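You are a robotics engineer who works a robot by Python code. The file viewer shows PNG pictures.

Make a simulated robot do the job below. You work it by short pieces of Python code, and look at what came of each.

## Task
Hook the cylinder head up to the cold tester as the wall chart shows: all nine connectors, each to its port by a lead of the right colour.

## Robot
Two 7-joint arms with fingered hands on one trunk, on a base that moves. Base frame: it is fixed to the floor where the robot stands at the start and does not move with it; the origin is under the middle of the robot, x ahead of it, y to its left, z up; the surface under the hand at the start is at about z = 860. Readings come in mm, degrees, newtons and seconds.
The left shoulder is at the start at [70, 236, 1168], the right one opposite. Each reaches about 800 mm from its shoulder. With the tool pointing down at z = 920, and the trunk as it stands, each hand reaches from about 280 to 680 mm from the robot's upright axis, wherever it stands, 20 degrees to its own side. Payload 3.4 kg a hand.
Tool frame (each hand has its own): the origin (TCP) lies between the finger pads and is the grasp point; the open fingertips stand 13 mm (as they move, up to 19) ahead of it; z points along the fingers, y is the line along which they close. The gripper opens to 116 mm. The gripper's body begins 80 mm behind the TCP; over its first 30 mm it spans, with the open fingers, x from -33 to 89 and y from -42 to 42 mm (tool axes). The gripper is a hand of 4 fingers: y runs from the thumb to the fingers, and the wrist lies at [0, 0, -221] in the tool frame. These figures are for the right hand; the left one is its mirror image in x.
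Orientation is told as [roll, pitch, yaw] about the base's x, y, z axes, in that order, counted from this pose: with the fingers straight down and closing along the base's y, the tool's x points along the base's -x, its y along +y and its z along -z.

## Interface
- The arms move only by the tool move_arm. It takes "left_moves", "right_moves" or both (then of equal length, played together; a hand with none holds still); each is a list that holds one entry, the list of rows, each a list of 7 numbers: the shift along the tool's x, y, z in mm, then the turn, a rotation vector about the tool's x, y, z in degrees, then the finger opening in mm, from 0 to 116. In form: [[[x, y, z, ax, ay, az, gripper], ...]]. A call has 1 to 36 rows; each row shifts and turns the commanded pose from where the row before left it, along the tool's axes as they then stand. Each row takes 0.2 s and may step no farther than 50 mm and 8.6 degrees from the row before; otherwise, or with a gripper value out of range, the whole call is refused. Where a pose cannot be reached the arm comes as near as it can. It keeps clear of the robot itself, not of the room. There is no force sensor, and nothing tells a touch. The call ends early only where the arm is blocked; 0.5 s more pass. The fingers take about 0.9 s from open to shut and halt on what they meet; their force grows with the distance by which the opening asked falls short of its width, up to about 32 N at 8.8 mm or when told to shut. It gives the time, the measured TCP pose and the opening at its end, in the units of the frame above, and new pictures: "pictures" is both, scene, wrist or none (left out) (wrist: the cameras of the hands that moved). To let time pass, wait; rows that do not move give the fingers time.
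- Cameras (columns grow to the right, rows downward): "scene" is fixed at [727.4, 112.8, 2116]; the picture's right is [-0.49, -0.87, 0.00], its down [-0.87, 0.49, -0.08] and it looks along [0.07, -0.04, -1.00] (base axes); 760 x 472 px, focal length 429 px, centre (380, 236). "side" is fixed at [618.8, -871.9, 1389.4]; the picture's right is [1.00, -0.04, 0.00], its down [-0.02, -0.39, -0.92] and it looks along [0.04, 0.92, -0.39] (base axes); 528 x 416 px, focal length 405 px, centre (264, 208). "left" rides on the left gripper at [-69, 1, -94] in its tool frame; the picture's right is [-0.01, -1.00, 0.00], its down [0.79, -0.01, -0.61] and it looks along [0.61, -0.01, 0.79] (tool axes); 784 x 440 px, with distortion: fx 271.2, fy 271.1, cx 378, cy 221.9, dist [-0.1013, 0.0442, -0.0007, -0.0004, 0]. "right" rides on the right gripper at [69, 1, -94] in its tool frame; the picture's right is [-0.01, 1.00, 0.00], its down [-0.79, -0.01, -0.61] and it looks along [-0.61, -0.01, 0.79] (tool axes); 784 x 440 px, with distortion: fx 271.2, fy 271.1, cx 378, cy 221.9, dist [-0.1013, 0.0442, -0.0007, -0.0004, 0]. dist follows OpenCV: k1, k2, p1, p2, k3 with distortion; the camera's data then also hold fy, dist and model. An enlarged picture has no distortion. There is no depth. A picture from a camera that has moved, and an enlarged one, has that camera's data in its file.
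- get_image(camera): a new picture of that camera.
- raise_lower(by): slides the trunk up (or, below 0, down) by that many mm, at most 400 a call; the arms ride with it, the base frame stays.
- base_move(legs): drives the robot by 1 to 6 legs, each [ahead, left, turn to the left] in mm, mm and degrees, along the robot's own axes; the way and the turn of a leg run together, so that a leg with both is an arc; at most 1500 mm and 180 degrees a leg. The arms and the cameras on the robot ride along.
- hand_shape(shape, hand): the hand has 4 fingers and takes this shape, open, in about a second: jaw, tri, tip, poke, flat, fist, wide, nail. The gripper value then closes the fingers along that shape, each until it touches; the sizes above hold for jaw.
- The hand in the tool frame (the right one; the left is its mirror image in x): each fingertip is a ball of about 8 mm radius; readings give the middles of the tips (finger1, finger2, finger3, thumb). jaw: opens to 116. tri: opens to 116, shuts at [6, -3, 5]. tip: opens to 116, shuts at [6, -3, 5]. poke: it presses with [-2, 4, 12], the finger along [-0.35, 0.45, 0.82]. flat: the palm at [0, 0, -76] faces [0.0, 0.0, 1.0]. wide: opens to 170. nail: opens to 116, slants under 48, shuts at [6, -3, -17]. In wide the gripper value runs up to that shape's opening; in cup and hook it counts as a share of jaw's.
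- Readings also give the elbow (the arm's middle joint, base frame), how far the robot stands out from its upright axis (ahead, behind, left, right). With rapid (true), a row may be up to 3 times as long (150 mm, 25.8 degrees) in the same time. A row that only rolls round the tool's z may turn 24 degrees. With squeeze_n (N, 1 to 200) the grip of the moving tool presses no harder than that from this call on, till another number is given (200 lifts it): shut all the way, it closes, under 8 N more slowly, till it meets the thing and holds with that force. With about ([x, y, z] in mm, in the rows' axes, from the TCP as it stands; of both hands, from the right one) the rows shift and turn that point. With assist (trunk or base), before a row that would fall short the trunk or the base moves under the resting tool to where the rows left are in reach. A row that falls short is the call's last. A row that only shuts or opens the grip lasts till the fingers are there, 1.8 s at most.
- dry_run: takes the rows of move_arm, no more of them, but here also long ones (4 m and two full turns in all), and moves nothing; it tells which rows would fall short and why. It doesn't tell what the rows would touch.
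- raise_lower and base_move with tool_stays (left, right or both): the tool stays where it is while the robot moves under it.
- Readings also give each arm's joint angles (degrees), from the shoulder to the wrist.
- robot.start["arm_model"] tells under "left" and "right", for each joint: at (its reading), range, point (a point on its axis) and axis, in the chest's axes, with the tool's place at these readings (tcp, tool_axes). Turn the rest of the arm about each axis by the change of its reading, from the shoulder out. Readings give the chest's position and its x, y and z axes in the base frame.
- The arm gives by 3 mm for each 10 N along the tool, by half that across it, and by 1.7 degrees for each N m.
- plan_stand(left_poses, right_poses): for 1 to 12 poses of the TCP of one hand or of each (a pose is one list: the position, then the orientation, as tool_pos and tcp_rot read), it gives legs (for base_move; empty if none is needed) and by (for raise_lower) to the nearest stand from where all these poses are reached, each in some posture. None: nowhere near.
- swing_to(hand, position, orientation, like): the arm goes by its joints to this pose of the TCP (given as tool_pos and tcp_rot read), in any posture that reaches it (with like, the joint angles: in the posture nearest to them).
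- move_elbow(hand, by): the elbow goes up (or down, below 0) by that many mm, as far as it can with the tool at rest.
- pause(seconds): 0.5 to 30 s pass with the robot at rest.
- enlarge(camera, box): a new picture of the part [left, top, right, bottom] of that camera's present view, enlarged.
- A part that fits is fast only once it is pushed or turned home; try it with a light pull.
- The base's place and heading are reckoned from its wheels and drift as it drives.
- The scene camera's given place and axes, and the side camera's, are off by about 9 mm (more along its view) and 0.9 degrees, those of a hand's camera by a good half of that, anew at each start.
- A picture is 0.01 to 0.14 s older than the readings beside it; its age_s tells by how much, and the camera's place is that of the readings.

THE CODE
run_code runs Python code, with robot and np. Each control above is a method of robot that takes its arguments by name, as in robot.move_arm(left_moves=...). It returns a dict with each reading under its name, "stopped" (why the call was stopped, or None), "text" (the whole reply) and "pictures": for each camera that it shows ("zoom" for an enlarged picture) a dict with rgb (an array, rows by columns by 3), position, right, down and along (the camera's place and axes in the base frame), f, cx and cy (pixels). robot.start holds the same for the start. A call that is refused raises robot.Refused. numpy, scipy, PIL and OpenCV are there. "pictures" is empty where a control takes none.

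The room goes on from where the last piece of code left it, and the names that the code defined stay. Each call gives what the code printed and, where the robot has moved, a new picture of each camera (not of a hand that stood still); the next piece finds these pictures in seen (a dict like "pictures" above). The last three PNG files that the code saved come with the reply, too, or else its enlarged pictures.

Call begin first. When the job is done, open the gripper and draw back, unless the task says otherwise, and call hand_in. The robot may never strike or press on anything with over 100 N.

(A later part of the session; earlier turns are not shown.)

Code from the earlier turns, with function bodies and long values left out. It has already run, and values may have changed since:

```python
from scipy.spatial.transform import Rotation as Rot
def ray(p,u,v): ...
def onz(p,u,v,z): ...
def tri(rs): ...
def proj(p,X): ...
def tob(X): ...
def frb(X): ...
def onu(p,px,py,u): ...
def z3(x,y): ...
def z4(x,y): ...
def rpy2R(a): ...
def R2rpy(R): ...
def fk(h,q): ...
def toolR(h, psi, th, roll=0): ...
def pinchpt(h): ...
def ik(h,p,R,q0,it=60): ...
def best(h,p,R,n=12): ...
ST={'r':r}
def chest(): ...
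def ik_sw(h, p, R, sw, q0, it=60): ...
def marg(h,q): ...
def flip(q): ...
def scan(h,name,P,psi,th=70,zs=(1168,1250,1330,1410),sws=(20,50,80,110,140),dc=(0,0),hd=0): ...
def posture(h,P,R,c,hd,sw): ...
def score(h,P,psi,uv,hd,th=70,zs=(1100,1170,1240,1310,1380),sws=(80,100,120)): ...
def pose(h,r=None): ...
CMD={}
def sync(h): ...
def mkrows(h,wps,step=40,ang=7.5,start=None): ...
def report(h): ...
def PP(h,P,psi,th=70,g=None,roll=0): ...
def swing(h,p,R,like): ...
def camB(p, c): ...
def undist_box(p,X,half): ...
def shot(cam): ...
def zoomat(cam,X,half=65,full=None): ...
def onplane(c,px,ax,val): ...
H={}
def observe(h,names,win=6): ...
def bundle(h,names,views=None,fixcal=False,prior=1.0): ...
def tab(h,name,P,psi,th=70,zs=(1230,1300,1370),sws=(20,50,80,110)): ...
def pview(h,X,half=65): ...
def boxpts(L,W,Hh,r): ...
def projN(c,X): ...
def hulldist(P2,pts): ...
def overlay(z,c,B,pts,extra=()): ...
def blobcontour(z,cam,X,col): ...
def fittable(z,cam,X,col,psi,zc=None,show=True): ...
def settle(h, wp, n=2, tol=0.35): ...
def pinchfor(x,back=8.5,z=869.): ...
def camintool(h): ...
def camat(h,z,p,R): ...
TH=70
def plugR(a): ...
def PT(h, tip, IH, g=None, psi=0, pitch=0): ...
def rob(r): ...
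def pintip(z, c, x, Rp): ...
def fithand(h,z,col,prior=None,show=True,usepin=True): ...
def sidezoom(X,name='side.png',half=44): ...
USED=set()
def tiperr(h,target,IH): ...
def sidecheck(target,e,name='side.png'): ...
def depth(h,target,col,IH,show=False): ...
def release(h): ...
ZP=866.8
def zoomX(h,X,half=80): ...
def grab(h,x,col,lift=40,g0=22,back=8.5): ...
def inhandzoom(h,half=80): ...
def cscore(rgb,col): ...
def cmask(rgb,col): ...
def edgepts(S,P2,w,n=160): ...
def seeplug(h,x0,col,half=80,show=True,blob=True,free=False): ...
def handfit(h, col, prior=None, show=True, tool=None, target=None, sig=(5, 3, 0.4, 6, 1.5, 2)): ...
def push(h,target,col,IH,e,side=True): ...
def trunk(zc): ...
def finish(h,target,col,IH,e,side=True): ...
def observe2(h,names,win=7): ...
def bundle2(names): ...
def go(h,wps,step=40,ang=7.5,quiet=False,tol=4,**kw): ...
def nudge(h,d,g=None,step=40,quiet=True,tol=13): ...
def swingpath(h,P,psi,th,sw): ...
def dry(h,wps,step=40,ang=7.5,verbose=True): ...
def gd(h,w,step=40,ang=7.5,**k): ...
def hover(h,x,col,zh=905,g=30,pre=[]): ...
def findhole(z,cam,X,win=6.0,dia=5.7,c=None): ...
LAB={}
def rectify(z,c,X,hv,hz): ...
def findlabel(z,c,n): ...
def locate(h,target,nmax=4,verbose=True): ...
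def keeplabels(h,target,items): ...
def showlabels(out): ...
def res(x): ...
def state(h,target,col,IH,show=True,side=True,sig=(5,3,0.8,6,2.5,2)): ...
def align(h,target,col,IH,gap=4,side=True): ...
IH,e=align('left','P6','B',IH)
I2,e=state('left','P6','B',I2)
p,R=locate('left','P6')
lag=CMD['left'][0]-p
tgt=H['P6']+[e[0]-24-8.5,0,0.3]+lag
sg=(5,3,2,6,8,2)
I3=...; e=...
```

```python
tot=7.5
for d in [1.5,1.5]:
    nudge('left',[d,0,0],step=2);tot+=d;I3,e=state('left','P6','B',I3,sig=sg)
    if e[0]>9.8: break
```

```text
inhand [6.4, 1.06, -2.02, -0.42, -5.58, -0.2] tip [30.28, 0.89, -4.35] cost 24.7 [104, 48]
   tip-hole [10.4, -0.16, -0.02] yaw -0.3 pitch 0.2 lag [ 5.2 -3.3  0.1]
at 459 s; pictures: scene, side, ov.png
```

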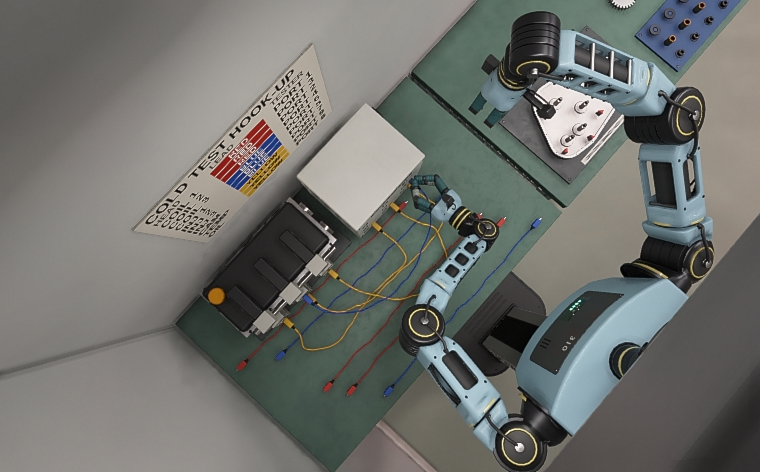

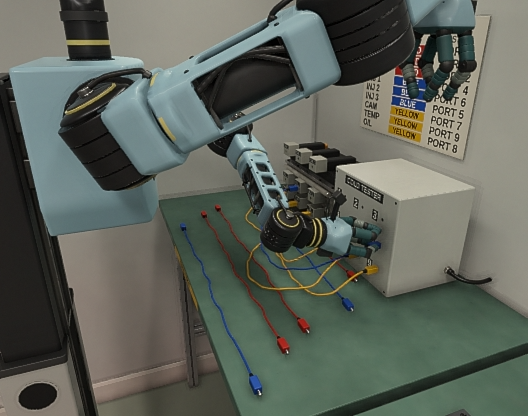

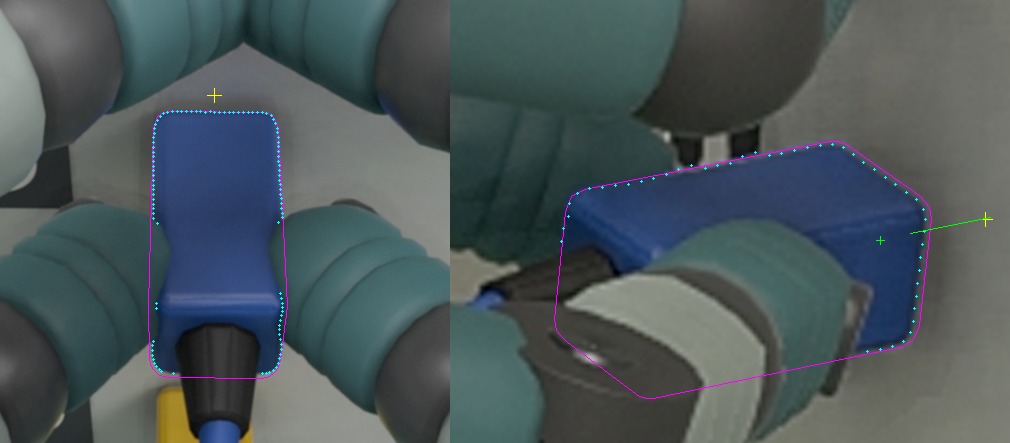

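```python
nudge('left',[-7.5,0,0],step=2);I3,e=state('left','P6','B',I3,sig=sg)
assert e[0]>9.6
release('left');USED.add('P6')
def resync(h):
    es=[];rs=[]
    for d in [1.5,-1.5,1.5,-1.5,1.5,-1.5]:
        nudge(h,[0,0,d]);p,R=pose(h);es.append(p-CMD[h][0]);rs.append(Rot.from_matrix(R@CMD[h][1].T).as_rotvec())
    CMD[h]=(CMD[h][0]+np.mean(es,0),CMD[h][1]);print('resync',np.mean(es,0),np.std(es,0),np.degrees(np.mean(rs,0)))
gd('left',[PP('left',(700,-200,1040),0,72,30),PP('left',(700,-20,1010),15,70,30)],tol=6)
trunk(1400);resync('left')
xp=hover('left',[487,88,ZP,90],'B',900,pre=[PP('left',(640,70,1040),40,70),PP('left',(520,80,960),75,62)])
```

```text
inhand [7.14, 0.83, -1.8, 0.07, -5.74, 0.51] tip [31.02, 0.86, -4.2] cost 16.2 [96, 49]
   tip-hole [10.19, 0.29, -0.27] yaw 0.1 pitch 0.4 lag [-1.3 -3.8  0.8]
left pinch [ 741.2 -373.5 1033.6] err [-2.3  2.9 -1.3] rot [0.1 0.1 0.1] w 26.6 q [  76.    2. -111.  102.   -1. -100. -159.] elb [ 574.  -90. 1209.] zc 1284.4 
left pinch [ 697.6  -18.5 1007.5] err [-2.4  1.5 -2.5] rot [-0.  -0.  -0.1] w 30.2 q [  81.   72. -127.  139.  -20.  -83. -155.] elb [ 413.  178. 1252.] zc 1284.6 
left pinch [ 697.4  -19.8 1123.6] err [-2.6  0.2 -1.8] rot [-0.  -0.  -0.1] w 30.2 q [  83.   72. -129.  139.  -20.  -83. -155.] elb [ 416.  178. 1371.] zc 1399.1 
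right pinch [ 790.3 -513.8 1424.3] err [ 0.7  0.1 -0.4] rot [-0.1 -0.1 -0.1] w 13.9 q [117.  30. -87.  63. -75. 115. 127.] elb [ 533. -659. 1516.] zc 1399.1 
resync [-2.   0.6 -1.2] [0.8 0.7 0.5] [-0.  -0.1 -0.1]
left pinch [485.7  78.8 900.5] err [-1.3 -0.7  0.5] rot [ 0.2 -0.1  0.3] w 30.3 q [  46.   36. -121.   91.   36. -115.  -89.] elb [ 471.   67. 1226.] zc 1399.7 
plug [469.28, 97.61, 866.85, 89.52, 0.08, 0.05] inliers 107
at 480 s; pictures: scene, right, left, side, ov.png
```

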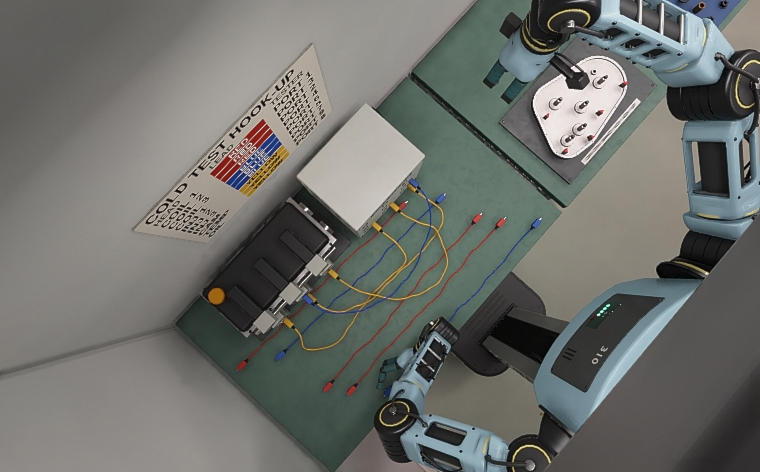

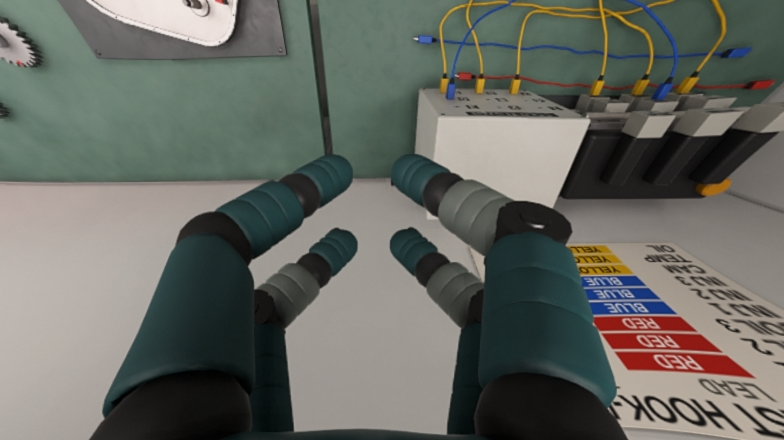

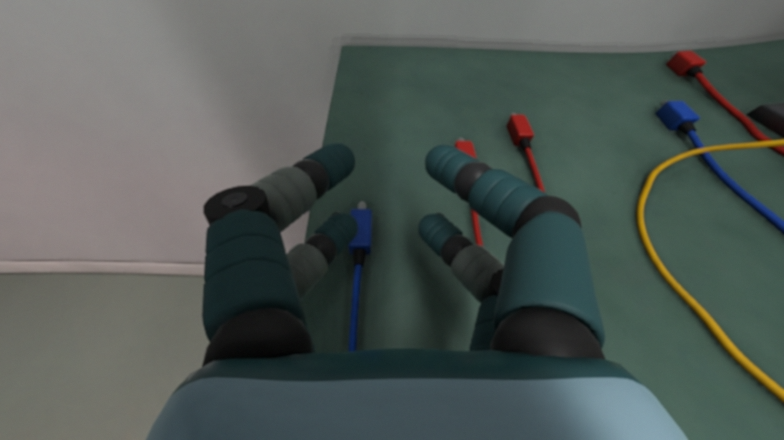

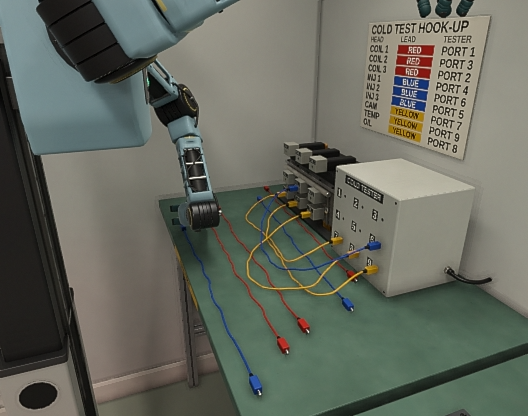

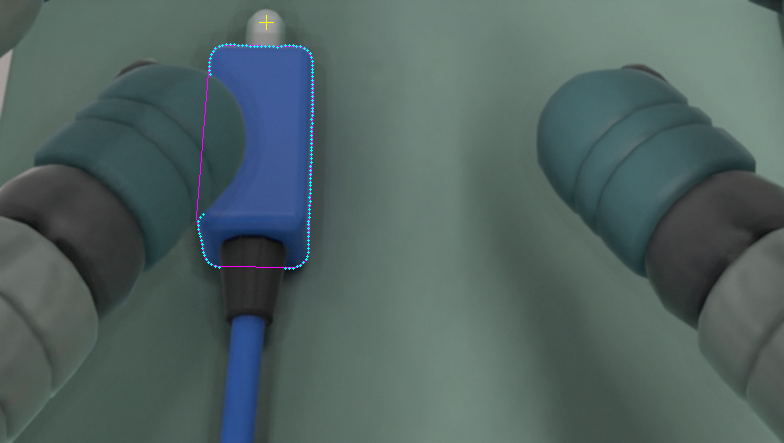

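```python
def grab(h,x,col,lift=40,g0=22,back=8.8,zg=869.0):
    gd(h,[PP(h,pinchfor(x,back,893),x[3],TH,g0),PP(h,pinchfor(x,back,zg+6),x[3],TH,g0)],quiet=True)
    x=seeplug(h,x,col,blob=False,show=False)
    gd(h,[PP(h,pinchfor(x,back,zg),x[3],TH,g0)])
    nudge(h,[0,0,0],4);print(ST['r'][h+'_fingertips'],ST['r'][h+'_gripper_width'])
    if ST['r'][h+'_gripper_width']<8:
        nudge(h,[0,0,0.8],g0);nudge(h,[0,0,0],4);print('again',ST['r'][h+'_fingertips'],ST['r'][h+'_gripper_width'])
    nudge(h,[0,0,lift],step=10,tol=5)
    return handfit(h,col)
def push(h,target,col,IH,e,side=True):
    cmd=e[0];l0=IH['lag'][0]
    nudge(h,[3.5-cmd,0,0],step=3);cmd=3.5
    I2,e=state(h,target,col,IH,True,side)
    if e[0]<1.0 or np.abs(e[1:]).max()>1.3: print('NOT ENTERED');return False,I2,e
    for d in [6,4,2.5,1.5,1.5]:
        nudge(h,[d,0,d*0.05],step=2);cmd+=d
        I2,e=state(h,target,col,I2,True,side)
        if np.abs(e[1:]).max()>1.8: print('OFF AXIS');return False,I2,e
        if e[0]>9.75 and cmd>=16: break
        if I2['lag'][0]-l0>8.2: print('STUCK');nudge(h,[-7,0,0],step=3);return False,I2,e
    else: print('NOT HOME');nudge(h,[-7,0,0],step=3);return False,I2,e
    nudge(h,[-(cmd-10)-1.6,0,-0.4],step=2)
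    I2,e=state(h,target,col,I2,True,side);ok=e[0]>9.5;print('HOME' if ok else 'CAME OUT');return ok,I2,e
def release(h):
    nudge(h,[-0.7,0,0],26);p,R=CMD[h]
    go(h,[(p+[-8,0,4],R,26),(p+[-25,0,28],R,26),(p+[-55,0,60],R,26)],step=15,tol=6)
IH=grab('left',xp,'B',lift=22)
gd('left',[PP('left',(520,80,930),78,64),PP('left',(610,40,970),50,68),PP('left',(720,-35,985),5,70),PT('left',H['I3']+[-35,0,5],IH)],step=25,ang=6)
IH,e=align('left','I3','B',IH)
```

```text
left pinch [466.6  86.2 879.5] err [-2.8 -2.9  4.5] rot [ 0.9 -0.4  0.4] w 22.8 q [  42.   35. -122.   87.   34. -112.  -88.] elb [ 460.   63. 1214.] zc 1401.5 
time: 480.6
left_tool_pos: [413.3, 233.3, 899.1]
left_tcp_rot: [-1.1, -70.9, 109.8]
left_gripper_width: 22.8
left_shape: jaw
left_fingertips: [[-19.3, 18.5, 4.1], [19.5, 17.8, 4.1], [18.9, -10.8, 0.9], [-19.0, -19.1, 3.8]]
left_joint angles: [42.3, 34.9, -122.3, 86.6, 34.4, -112.0, -87.5]
left_elbow: [415.4, 208.0, 1214.1]
right_tool_pos: [894.2, -242.7, 1428.4]
right_tcp_rot: [0.2, -0.1, 18.8]
right_gripper_width: 13.9
right_shape: tip
right_fingertips: [[18.9, 14.9, 5.3], [-19.4, 15.1, 4.4], [-19.6, -15.5, 5.2], [18.8, -15.0, 5.0]]
right_joint angles: [117.0, 30.0, -87.0, 63.3, -75.4, 114.9,
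Traceback (most recent call last):
  File "code77", line 28, in <module>
    IH=grab('left',xp,'B',lift=22)
  File "code77", line 3, in grab
    gd(h,[PP(h,pinchfor(x,back,893),x[3],TH,g0),PP(h,pinchfor(x,back,zg+6),x[3],TH,g0)],quiet=True)
    ~~^^^^^^^^^^^^^^^^^^^^^^^^^^^^^^^^^^^^^^^^^^^^^^^^^^^^^^^^^^^^^^^^^^^^^^^^^^^^^^^^^^^^^^^^^^^^^
  File "code57", line 4, in gd
    return go(h,w,step=step,ang=ang,**k)
  File "code49", line 14, in go
    if bad: print(r['text'][:600]);raise RuntimeError('arm is not where it was sent')
                                   ^^^^^^^^^^^^^^^^^^^^^^^^^^^^^^^^^^^^^^^^^^^^^^^^^^
RuntimeError: arm is not where it was sent
at 481 s; pictures: scene, right, left, side
```

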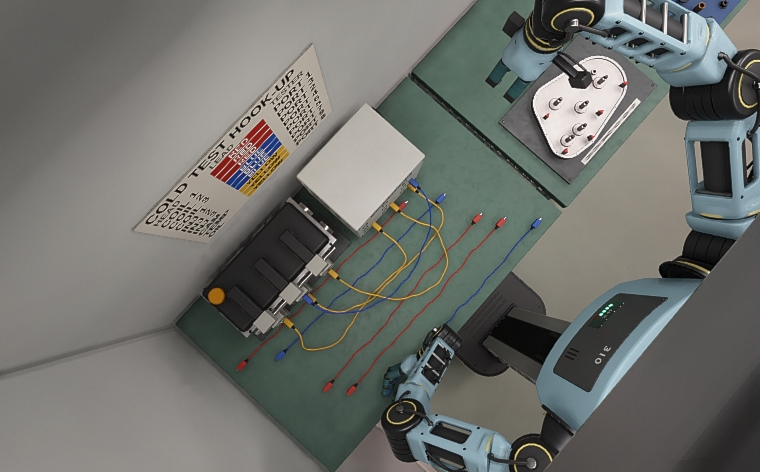

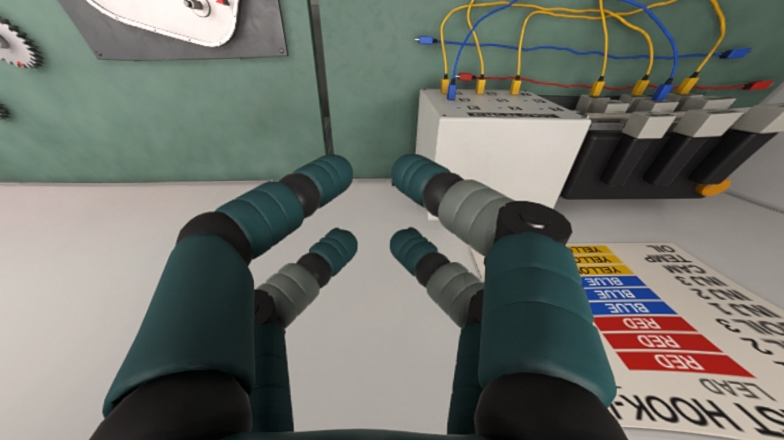

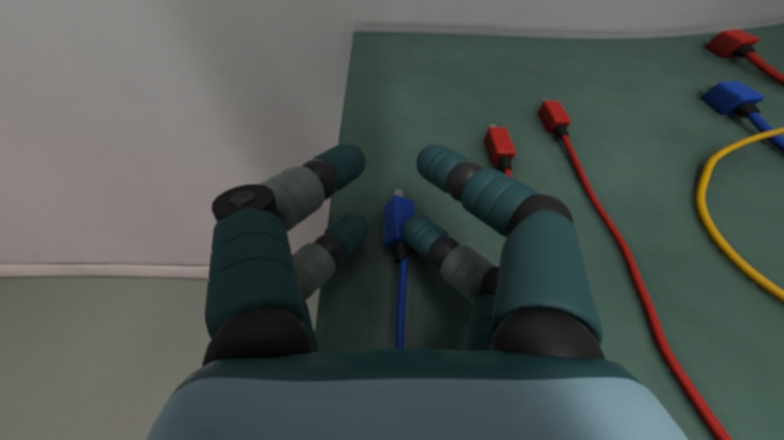

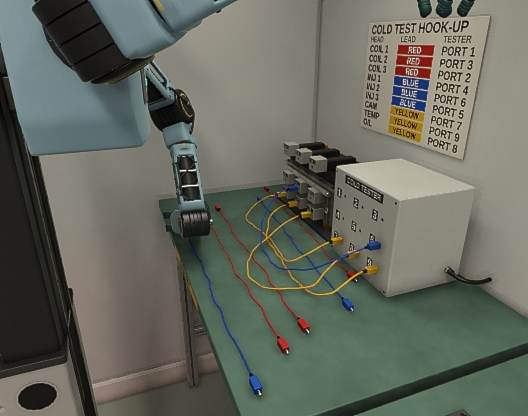

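```python
nudge('left',[0,0,24],30,step=8,quiet=False)
xp=seeplug('left',xp+[4,0,0,0,0,0],'B')
```

```text
left pinch [468.9  88.9 896.4] err [-0.3  0.  -2.6] rot [ 0.2 -0.   0.1] w 29.2 q [  45.   38. -122.   93.   34. -114.  -87.] elb [ 460.   76. 1227.] zc 1402.1 
plug [469.37, 97.83, 866.85, 89.73, 0.03, -0.07] inliers 136
at 482 s; pictures: scene, right, left, side, ov.png
```

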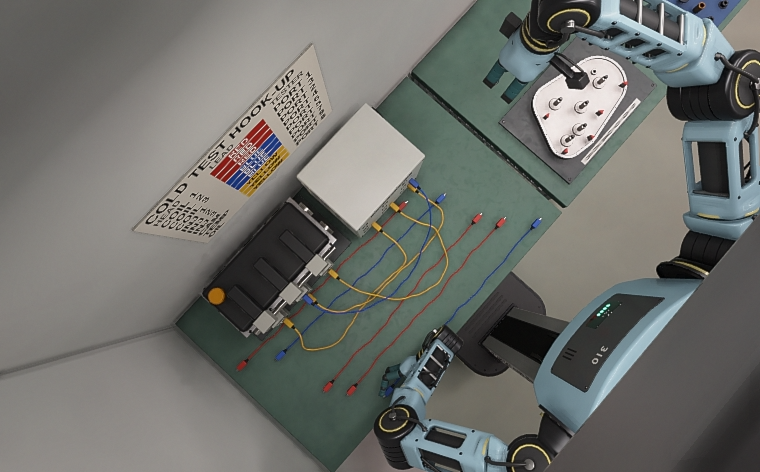

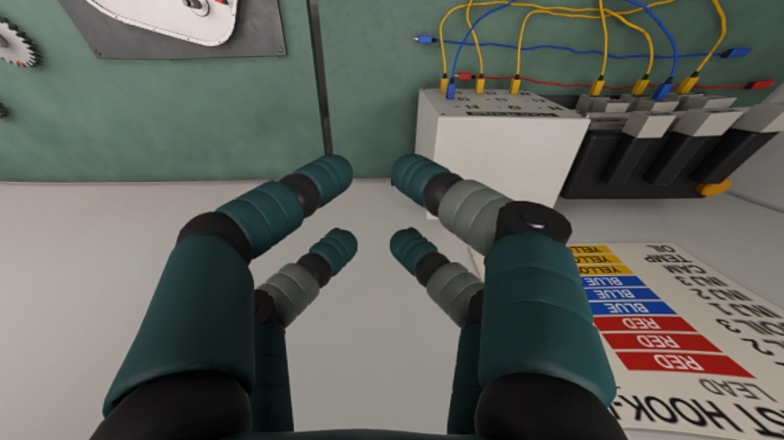

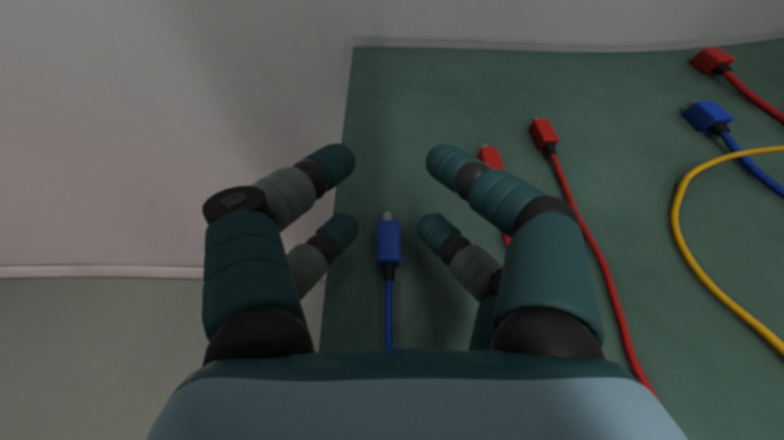

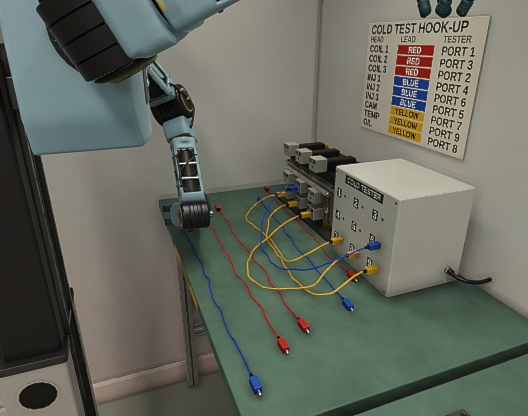

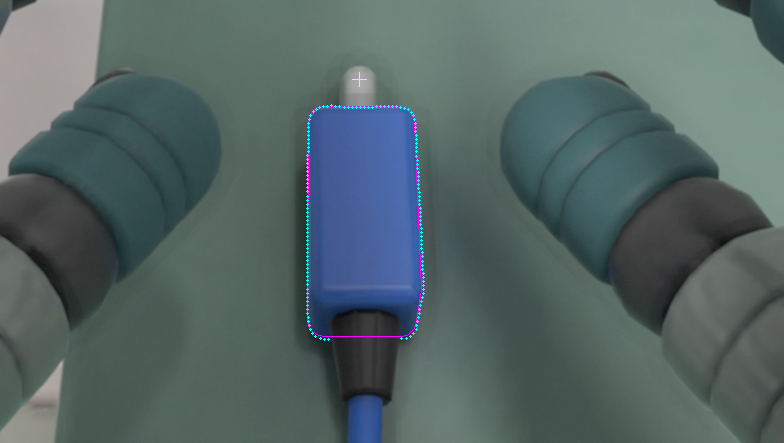

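```python
def grab(h,x,col,lift=40,g0=22,back=8.8,zg=869.0,rs=True):
    gd(h,[PP(h,pinchfor(x,back,895),x[3],TH,g0)],step=12,quiet=True,tol=5)
    if rs: resync(h)
    x=seeplug(h,x,col,blob=False,show=False)
    gd(h,[PP(h,pinchfor(x,back,893),x[3],TH,g0)],quiet=True)
    gd(h,[PP(h,pinchfor(x,back,zg+6),x[3],TH,g0)],step=6,quiet=True)
    x=seeplug(h,x,col,blob=False,show=False)
    gd(h,[PP(h,pinchfor(x,back,zg),x[3],TH,g0)],step=3)
    nudge(h,[0,0,0],4);print(ST['r'][h+'_fingertips'],ST['r'][h+'_gripper_width'])
    if ST['r'][h+'_gripper_width']<8:
        nudge(h,[0,0,0.8],g0);nudge(h,[0,0,0],4);print('again',ST['r'][h+'_fingertips'],ST['r'][h+'_gripper_width'])
    nudge(h,[0,0,lift],step=10,tol=5)
    return handfit(h,col)
IH=grab('left',xp,'B',lift=22)
gd('left',[PP('left',(520,80,930),78,64),PP('left',(610,40,970),50,68),PP('left',(720,-35,985),5,70),PT('left',H['I3']+[-35,0,5],IH)],step=25,ang=6)
IH,e=align('left','I3','B',IH)
```

```text
resync [-0.  -0.9 -1. ] [0.3 0.5 0.7] [ 0.1 -0.   0.1]
plug [469.37, 96.1, 866.86, 90.05, 0.01, -0.02] inliers 143
plug [469.53, 95.26, 866.81, 89.9, -0.06, 0.01] inliers 143
left pinch [469.5  87.7 869.8] err [-0.   1.2  0.8] rot [0.1 0.  0.3] w 21.9 q [  41.   34. -122.   84.   34. -111.  -88.] elb [ 458.   59. 1212.] zc 1402.1 
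[[-18.5, 5.0, 1.2], [18.5, 12.1, 3.6], [18.9, -12.0, 3.3], [-19.1, -4.5, 1.3]] 9.8
inhand [8.63, 1.01, -2.56, -0.21, -0.77, 0.52] tip [32.63, 0.92, -2.89] cost 8.0 [106]
left pinch [754.  -44.8 969.8] err [ 0.3  1.3 -0.2] rot [ 0.3 -0.2  0.1] w 9.8 q [  62.   53. -124.  102.  -39.  -65. -136.] elb [ 465.  129. 1301.] zc 1399.9 
inhand [8.76, 0.96, -2.4, 0.42, 1.53, 0.1] tip [32.75, 1.14, -1.76] cost 12.1 [101, 48]
   tip-hole [-35.08, 1.47, 6.73] yaw 0.8 pitch 2.4 lag [ 0.2 -1.1 -0.5]
inhand [8.68, 0.96, -2.29, 0.52, 1.71, 0.08] tip [32.66, 1.18, -1.57] cost 11.6 [100, 45]
   tip-hole [-11.2, -0.3, 0.34] yaw 0.4 pitch 0.2 lag [ 0.4 -0.7 -0.7]
inhand [8.44, 0.97, -1.96, 0.41, 1.52, -0.11] tip [32.43, 1.14, -1.33] cost 14.1 [101, 46]
   tip-hole [-4.52, 0.86, 0.07] yaw 0.3 pitch -0.0 lag [ 0.6 -1.6 -0.4]
left pinch [785.4 -46.1 965.4] err [0.4 0.7 0.9] rot [-0.1 -0.   0.4] w 9.8 q [  64.   50. -123.   97.  -35.  -59. -137.] elb [ 477.  122. 1298.] zc 1399.9
at 498 s; pictures: scene, left, side, ov.png
```

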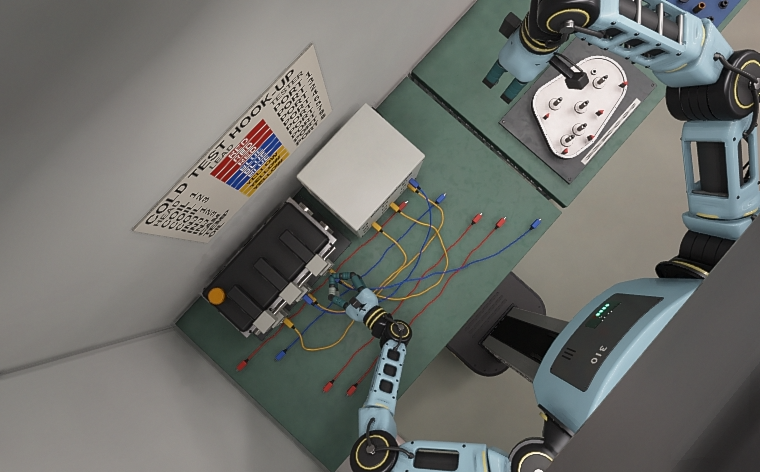

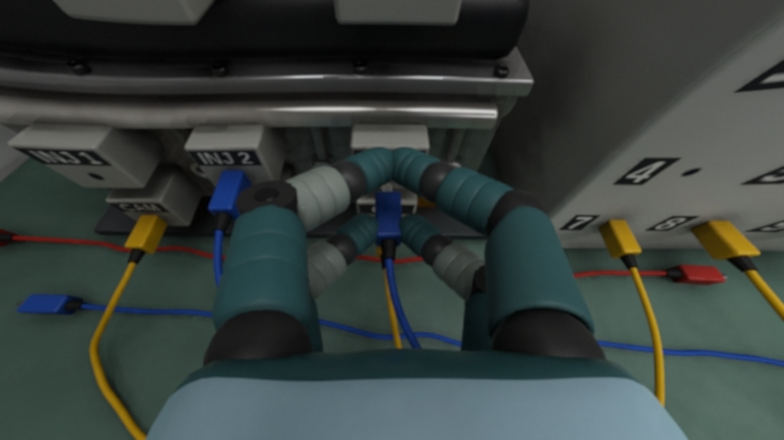

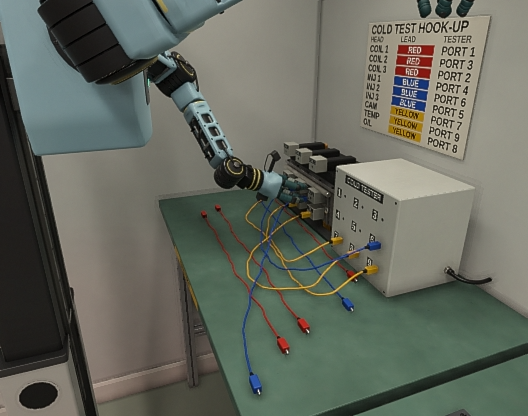

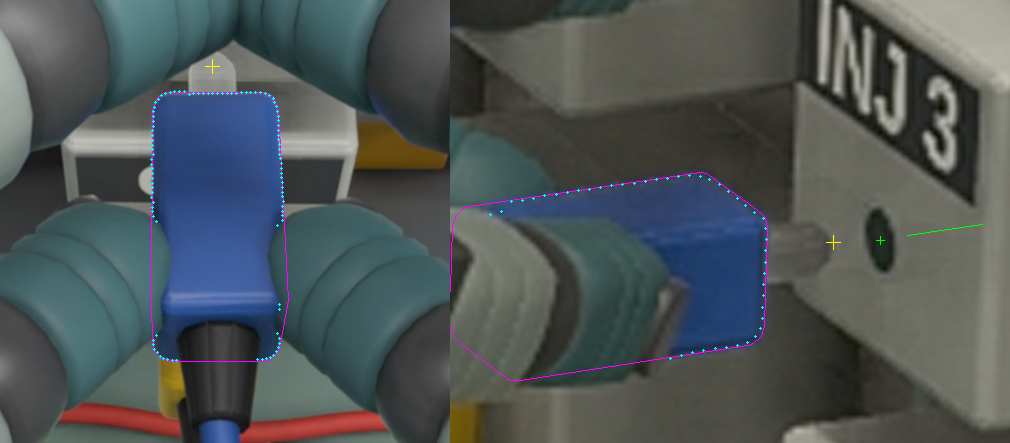

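```python
ok,I2,e=finish('left','I3','B',IH,e)
if ok:
    gd('left',[PP('left',(715,-120,1095),0,72,30)],tol=6)
    trunk(1290)
    xp=hover('left',[470,-540,ZP,-98],'B',915,pre=[PP('left',(660,-320,1010),-45,85,30),PP('left',(520,-490,960),-85,85,30)])
```

```text
inhand [8.14, 1.0, -1.9, 1.06, 2.13, -0.25] tip [32.12, 1.44, -1.01] cost 15.0 [103, 44]
   tip-hole [2.38, -0.1, 0.23] yaw 1.0 pitch 0.5 lag [ 1.4 -0.9 -0.3]
inhand [7.58, 0.92, -1.7, 0.88, 1.51, -0.07] tip [31.57, 1.29, -1.07] cost 17.0 [106, 44]
   tip-hole [4.66, 0.03, 0.14] yaw 0.8 pitch -0.1 lag [ 4.6 -1.2  0.1]
inhand [7.07, 0.72, -1.69, 0.81, 0.91, 0.09] tip [31.07, 1.06, -1.31] cost 15.6 [107, 43]
   tip-hole [6.2, -0.01, -0.01] yaw 0.7 pitch -0.9 lag [ 6.4 -1.4  0.1]
inhand [7.27, 0.69, -1.75, 0.68, 0.74, 0.44] tip [31.27, 0.97, -1.44] cost 13.7 [105, 43]
   tip-hole [10.26, 0.14, -0.4] yaw 0.6 pitch -1.1 lag [ 5.1 -1.6  0.5]
inhand [8.33, 0.64, -1.96, 0.71, 0.75, 0.39] tip [32.33, 0.94, -1.65] cost 10.6 [99, 44]
   tip-hole [10.3, 0.17, -0.29] yaw 0.6 pitch -0.8 lag [-1.4 -1.7 -0.1]
HOME
left pinch [ 741.6  -46.5 1025.3] err [-0.6  0.9  0.6] rot [-0.1  0.1  0.4] w 26.5 q [  70.   62. -125.  116.  -33.  -63. -145.] elb [ 444.  157. 1336.] zc 1401.1 
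left pinch [ 713.3 -118.6 1098.3] err [-1.7  1.4  3.3] rot [ 0.1 -0.1  0.1] w 30.6 q [  71.   58. -121.  131.  -28.  -80. -157.] elb [ 464.  145. 1332.] zc 1401.1 
left pinch [ 715.  -119.1  986.4] err [-0.1  0.9  2.5] rot [ 0.1 -0.2 -0. ] w 30.6 q [  72.   57. -122.  131.  -27.  -80. -156.] elb [ 466.  143. 1223.] zc 1289.9 
right pinch [ 790.2 -514.  1313.4] err [ 0.6 -0.1 -0.2] rot [-0.1 -0.1 -0.1] w 13.9 q [117.  30. -87.  63. -75. 115. 127.] elb [ 535. -655. 1406.] zc 1289.9 
left pinch [ 472.2 -530.1  917.8] err [1.  1.5 2.8] rot [-0.  -0.1  0.3] w 30.6 q [  73.    1. -129.   99.  -69.  -19. -132.] elb [ 570.  -90. 1194.] zc 1290.1 
plug [469.08, -545.3, 866.75, -99.18, -0.02, 0.0] inliers 122
at 519 s; pictures: scene, right, left, side, ov.png
```

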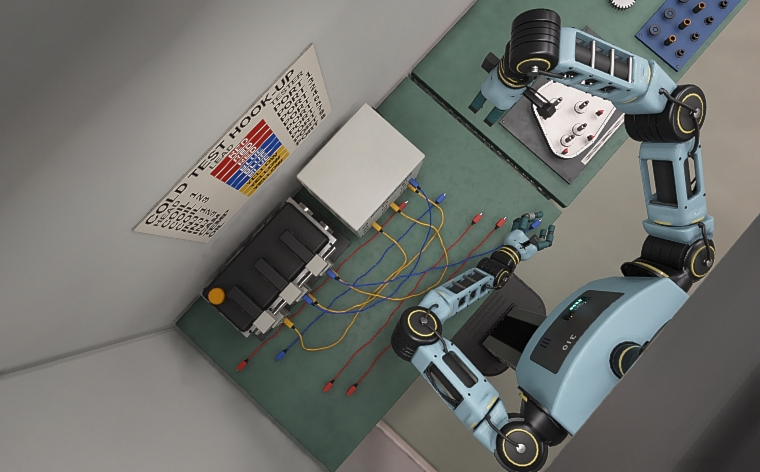

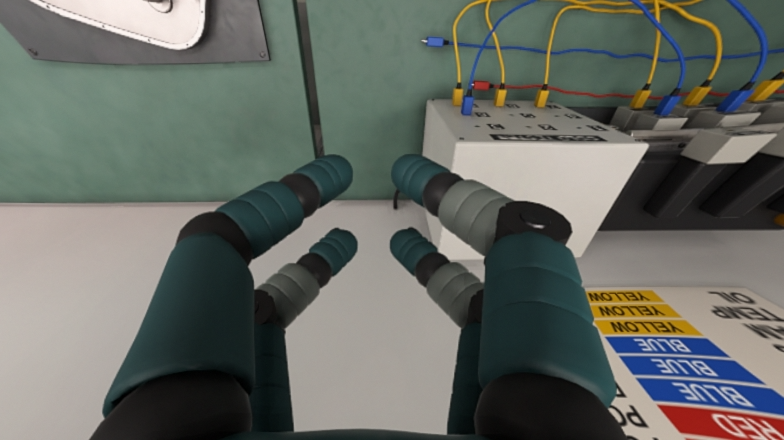

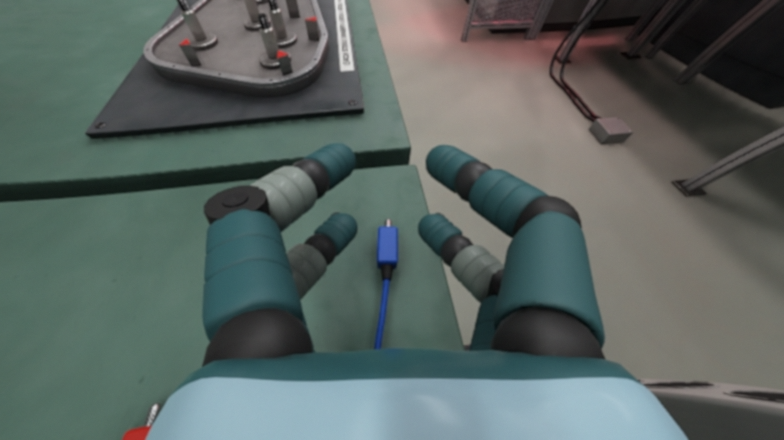

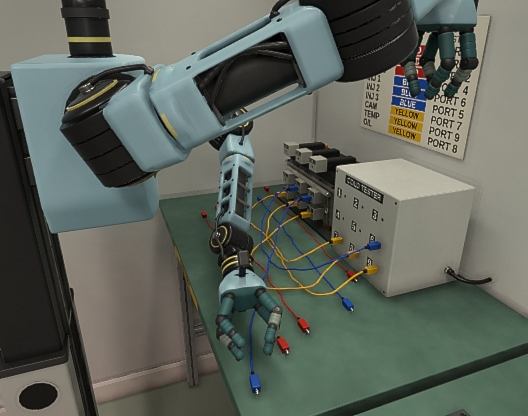

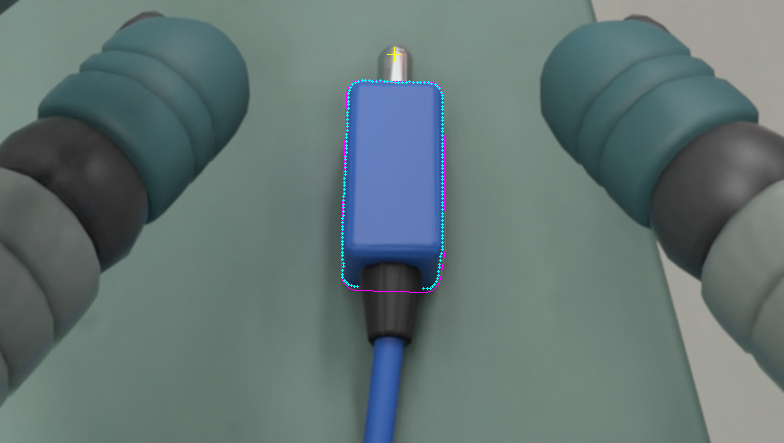

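```python
IH=grab('left',xp,'B',lift=20)
gd('left',[PP('left',(500,-500,945),-92,88),PP('left',(600,-420,990),-60,88),PP('left',(725,-310,1000),-8,85),PT('left',H['P5']+[-35,0,8],IH)],step=25,ang=6)
IH,e=align('left','P5','B',IH)
```

```text
resync [ 1.4 -0.3  2. ] [0.4 0.3 0.8] [ 0.2 -0.1  0.3]
plug [470.07, -547.19, 866.76, -99.51, -0.01, 0.06] inliers 144
plug [470.19, -547.69, 866.82, -99.3, 0.09, 0.08] inliers 144
left pinch [ 471.3 -538.7  869.1] err [-0.3  0.2  0.1] rot [ 0.2 -0.  -0.1] w 22.0 q [  64.   -1. -129.   87.  -94.  -17. -112.] elb [ 548. -100. 1155.] zc 1289.2 
[[-19.2, 4.2, 0.7], [19.2, 10.8, 2.9], [18.7, -12.9, 3.8], [-18.7, -5.7, 1.3]] 10.7
inhand [6.92, 0.08, -2.09, -0.85, 0.85, 0.13] tip [30.92, -0.28, -1.73] cost 8.6 [120]
left pinch [ 754.4 -297.1  984.3] err [-0.6  1.1  0.3] rot [-0.  -0.2  0.1] w 11.0 q [  61.   20. -102.  108.  -12.  -91. -168.] elb [ 542.   -6. 1152.] zc 1289.3 
inhand [5.75, 0.43, -0.25, -0.62, 0.86, 0.81] tip [29.75, 0.16, 0.11] cost 23.7 [98, 48]
   tip-hole [-35.99, 2.44, 10.39] yaw 0.3 pitch 0.1 lag [-0.1 -2.  -0.5]
inhand [5.83, 0.25, -0.29, 0.39, 0.9, 0.42] tip [29.82, 0.41, 0.09] cost 26.3 [111, 48]
   tip-hole [-11.05, 1.24, 0.24] yaw 1.3 pitch 0.1 lag [ 0.  -2.9 -0.7]
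inhand [5.8, 0.28, -0.29, 0.26, 1.32, 0.52] tip [29.8, 0.39, 0.26] cost 25.2 [110, 47]
   tip-hole [-4.08, 0.13, -0.12] yaw 1.1 pitch 0.4 lag [ 0.  -3.1 -0.4]
left pinch [ 785.2 -299.1  973.8] err [-1.8  2.6  0.3] rot [-0.  -0.1  0.2] w 11.0 q [  68.   17. -108.  101.   -6.  -86. -161.] elb [ 560.  -17. 1180.] zc 1291.4
at 547 s; pictures: scene, left, side, ov.png
```

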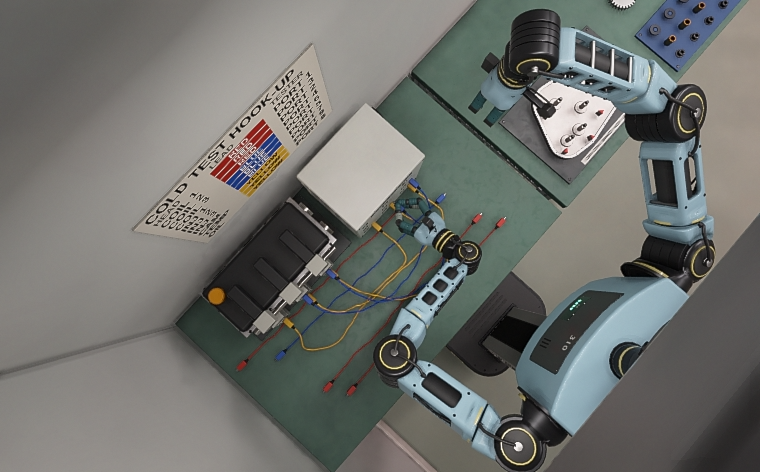

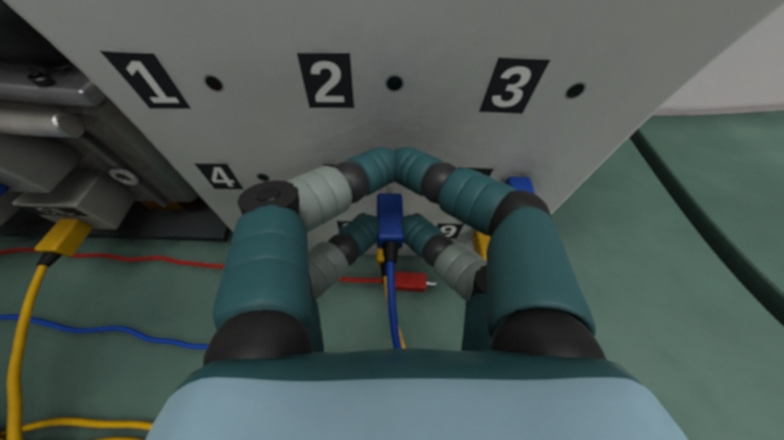

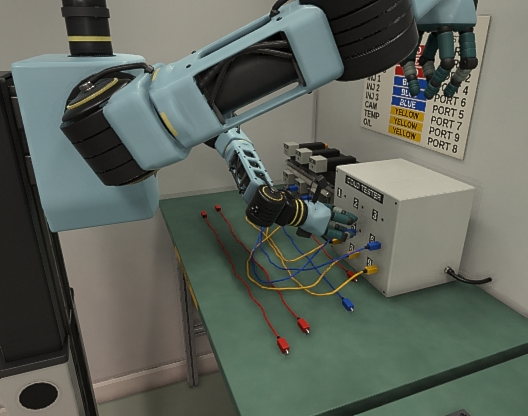

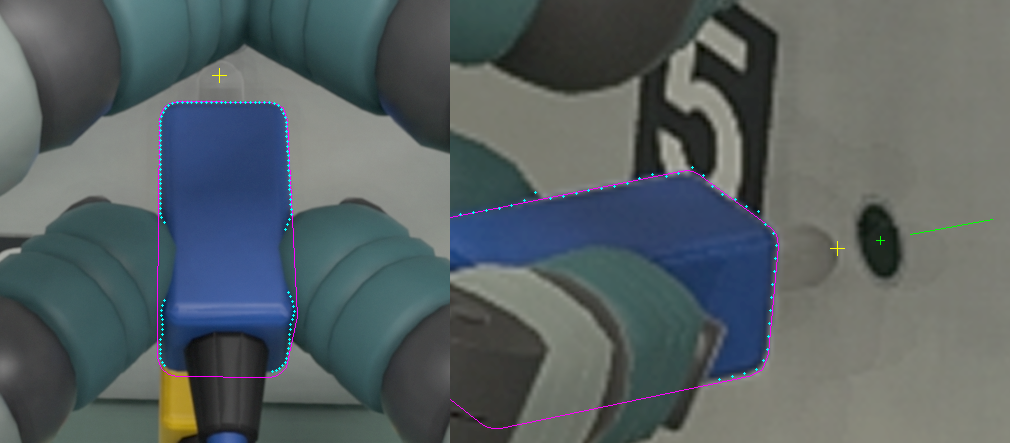

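```python
def pitchup(h,IH,a):
    p,R=CMD[h];tip=p+R@IH['tip'];R2=Rot.from_rotvec([0,-np.radians(a),0]).as_matrix()@R;go(h,[(tip-R2@IH['tip'],R2,None)],quiet=True,tol=6)
pitchup('left',IH,1.8);IH,e=state('left','P5','B',IH)
assert np.abs(e[1:]).max()<1.2
ok,I2,e=finish('left','P5','B',IH,e)
```

```text
inhand [5.82, 0.27, -0.33, 0.36, 1.31, 0.45] tip [29.81, 0.42, 0.22] cost 25.6 [111, 48]
   tip-hole [-4.3, 0.6, 0.62] yaw 1.2 pitch 2.3 lag [ 0.3 -3.4 -1.1]
inhand [5.61, 0.25, -0.12, 0.54, 1.95, 0.33] tip [29.59, 0.48, 0.69] cost 24.8 [108, 48]
   tip-hole [2.52, 0.08, -0.15] yaw 1.4 pitch 2.9 lag [ 1.  -3.2 -0.3]
inhand [5.06, 0.34, -0.17, 0.78, 0.72, 0.23] tip [29.05, 0.67, 0.13] cost 25.8 [108, 47]
   tip-hole [5.22, 0.09, -0.07] yaw 1.6 pitch 1.6 lag [ 3.8 -3.1 -0.7]
inhand [4.69, 0.49, -0.2, 1.24, -0.45, 0.02] tip [28.68, 1.0, -0.39] cost 26.6 [109, 47]
   tip-hole [6.47, -0.08, -0.09] yaw 2.1 pitch 0.3 lag [ 6.1 -2.6 -1. ]
inhand [4.84, 0.45, -0.29, 1.29, -0.81, -0.03] tip [28.83, 0.99, -0.63] cost 24.1 [109, 47]
   tip-hole [10.18, 0.18, -0.28] yaw 2.1 pitch -0.0 lag [ 5.1 -2.8 -0.9]
inhand [5.95, 0.41, -0.5, 0.15, -0.08, 0.65] tip [29.95, 0.47, -0.53] cost 24.1 [112, 48]
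   tip-hole [10.15, 0.12, -0.19] yaw 1.0 pitch 1.0 lag [-1.3 -3.3 -1.1]
HOME
left pinch [ 742.5 -298.9 1033.3] err [-1.6  3.1  0.9] rot [ 0.2 -0.2  0.2] w 25.8 q [  79.   17. -112.  115.    1.  -98. -158.] elb [ 574.  -19. 1227.] zc 1290.9
at 579 s; pictures: scene, left, side, ov.png
```

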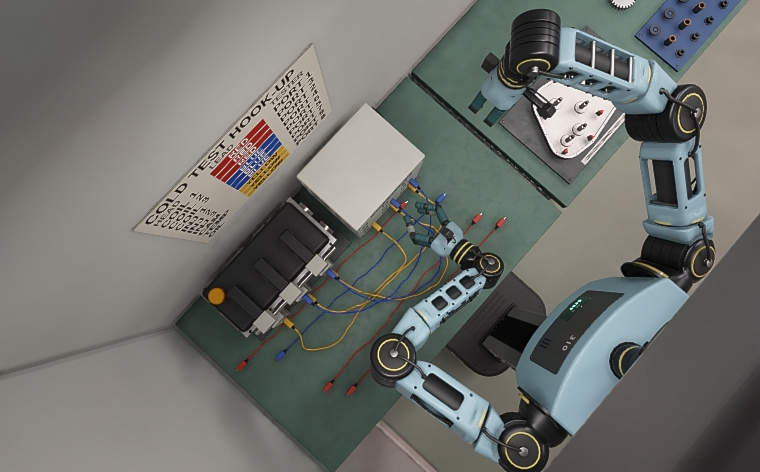

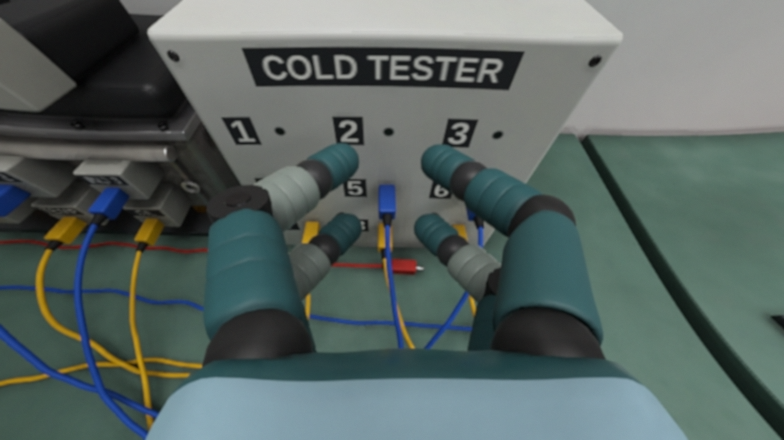

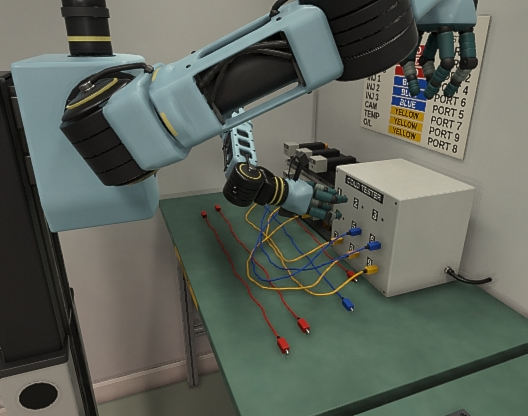

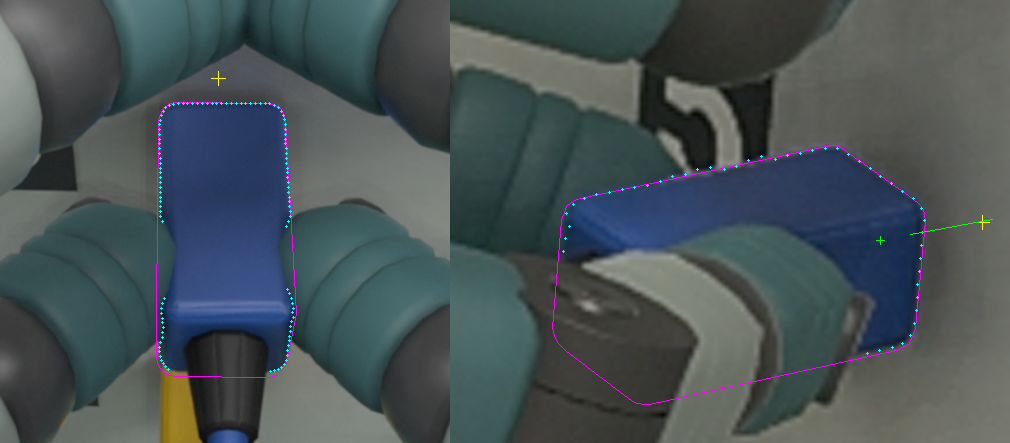

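```python
out=keeplabels('left','P2',[('LP%s'%k,H['P2']+[0,dv,39],20,11) for k,dv in [('a',45),('b',0),('c',-45)]]);showlabels(out)
cp,cR=chest();np.set_printoptions(precision=0)
path=[('A',(767,226,869),90,10),('B',(755,290,1000),90,30),('C',(745,300,1250),75,65),('D',(735,300,1510),60,85),('E',(650,305,1540),40,85),('F2',(640,240,1420),10,80),('F3',(635,120,1300),-40,80),('F4',(600,-20,1155),-70,70),('F5',(545,-160,1005),-75,45),('G',(505,-285,869),-80,10)]
for n,P,psi,th in path: tab('left',n,P,psi,th,zs=(1230,1410),sws=(20,50,80,110))
np.set_printoptions(precision=1)
```

```text
locate ['LP2', 'LP3', 'LP5', 'LP1'] [1.78, 0.15, -0.74, 0.05, -0.02, 0.02] cost 0.7
A
  1230  |   43   32    4   49   10  -93  155 |   46   45  -25   49   38  -89  166 |   60   54  -62   49   65  -79  173 |   82   55 -108   49   92  -68  176
  1410  far
B
  1230  |   45   35    5   65   -7 -103  150 |   49   52  -23   65   23 -101  166 |   72   64  -67   65   50  -92  178 |  109   62 -126   65   75  -78  185
  1410  |   38   29    6   45   -9  -77  160 |   40   41  -23   45   16  -76  171 |   51   50  -59   45   41  -71  181 |   70   52 -101   45   67  -62  188
C
  1230  |   54   36    2   92  -27 -102  123 |   60   59  -23   92    0 -107  144 |  104   73  -84   92   28 -102  164 |  156   61 -153   92   51  -89  180
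  1410  |   24   28   11   97  -32  -88  138 |   23   52   -7   97  -10  -96  158 |   46   73  -46   97   13  -95  179 |  126   71 -143   97   35  -86  199
D
  1230  |   91   43  -16   80  -15  -90  107 |  109   60  -53   80   10  -91  125 |  152   63 -113   80   33  -85  142 |  177   48 -156   80   54  -72  155
  1410  |   44   40   11  109  -20  -86  113 |   41   65   -3  109   -1  -90  136 |  132   85 -109  109   17  -87  159 | -173   62 -179  109   34  -77  180
E
  1230  |  103   69  -25   89   31  -92  103 |   -1  103   60   89   52  -79  118 |   32  122    9   89   71  -61  128 | -148   36  169   89   91  -42  132
  1410  |   21   56   44  122   25  -86  105 |  -33   70   81  122   38  -73  126 |   81  119  -50  122   46  -56  147 |   50  139  -39  122   47  -38  170
F2
  1230  |   16   74   57  108   71  -86   97 |  -77   71  132  108   90  -64  101 |   68  129  -34  108  112  -41   95 |   49  150  -37  108  158  -24   65
  1410  |   -7   38   69  128   66  -75   83 |  -44   45   83  128   77  -51   92 |   96  136  -79  128   89  -25   97 |   61  144  -67  128 -161   -3    2
F3
  1230  |    6   55   59  107  113  -90   65 |  -42   64   85  107  135  -71   52 |   85  121  -65  107  164  -59   30 |   50  135  -53  107 -163  -59    4
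  1410  |   -7   28   60  112  105  -92   41 |  -35   41   61  112  125  -71   31 |  111  128 -109  112  153  -55   11 |   66  124  -88  112 -171  -52  341
F4
  1230  |    5   34   43  122  114 -106   53 |  -23   53   50  122  129  -84   40 |  108  115 -100  123  151  -68   21 | -131   59  122  122  179  -61  354
  1410  |  -10   15   41  113   95 -108   20 |  -28   36   33  113  113  -85   14 |  131  122 -146  113  135  -65    0 |   77  104 -110  114  166  -53  336
F5
  1230  |  -12   17   14  150   71 -108   51 |  -20   46   14  150   83  -81   57 |  137  106 -149  150   95  -53   58 | -170   72  152  150  116  -27   46
  1410  |  -30   11    7  128   56  -84   17 |  -31   39   -4  128   68  -61   30 |  -20   66  -24  128   77  -37   40 |   74   76 -127  128   83  -12   51
G
  1230  |   10   17  -55  129   23 -110   76 |   38   28  -76  129   44  -96   98 |   70   29 -103  129   58  -75  115 |   98   17 -124  129   68  -52  127
  1410  |    4   19  -60  100   16  -76   69 |   29   26  -88  100   31  -68   90 |   54   21 -116  100   41  -55  111 |   74    6 -139  100   47  -39  132
at 579 s; pictures: m.png
```

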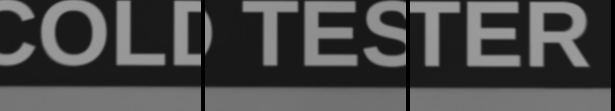

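```python
for n,X,hs,T in out: LAB[n]=(X,hs,T)
gd('left',[PP('left',(700,-200,1060),0,72,30),PP('left',(690,60,1060),25,65,30),PP('left',(700,190,1060),65,60,30)],tol=6)
p,R,q=swingpath('left',(700,190,1060),65,60,45)
```

```text
left hand would fall short: row 6, 7, 8 (row 6: joint 4 at its end (1 is at the shoulder); short by 26.0 mm and 2.0 degrees; another posture of the arm reaches the last pose; with assist the robot looks for a place from which the rows are in reach) 16
Traceback (most recent call last):
  File "code84", line 3, in <module>
    gd('left',[PP('left',(700,-200,1060),0,72,30),PP('left',(690,60,1060),25,65,30),PP('left',(700,190,1060),65,60,30)],tol=6)
    ~~^^^^^^^^^^^^^^^^^^^^^^^^^^^^^^^^^^^^^^^^^^^^^^^^^^^^^^^^^^^^^^^^^^^^^^^^^^^^^^^^^^^^^^^^^^^^^^^^^^^^^^^^^^^^^^^^^^^^^^^^
  File "code57", line 3, in gd
    assert dry(h,w,step,ang,False),'not in reach'
           ~~~^^^^^^^^^^^^^^^^^^^^
AssertionError: not in reach
at 579 s; pictures: scene, side
```

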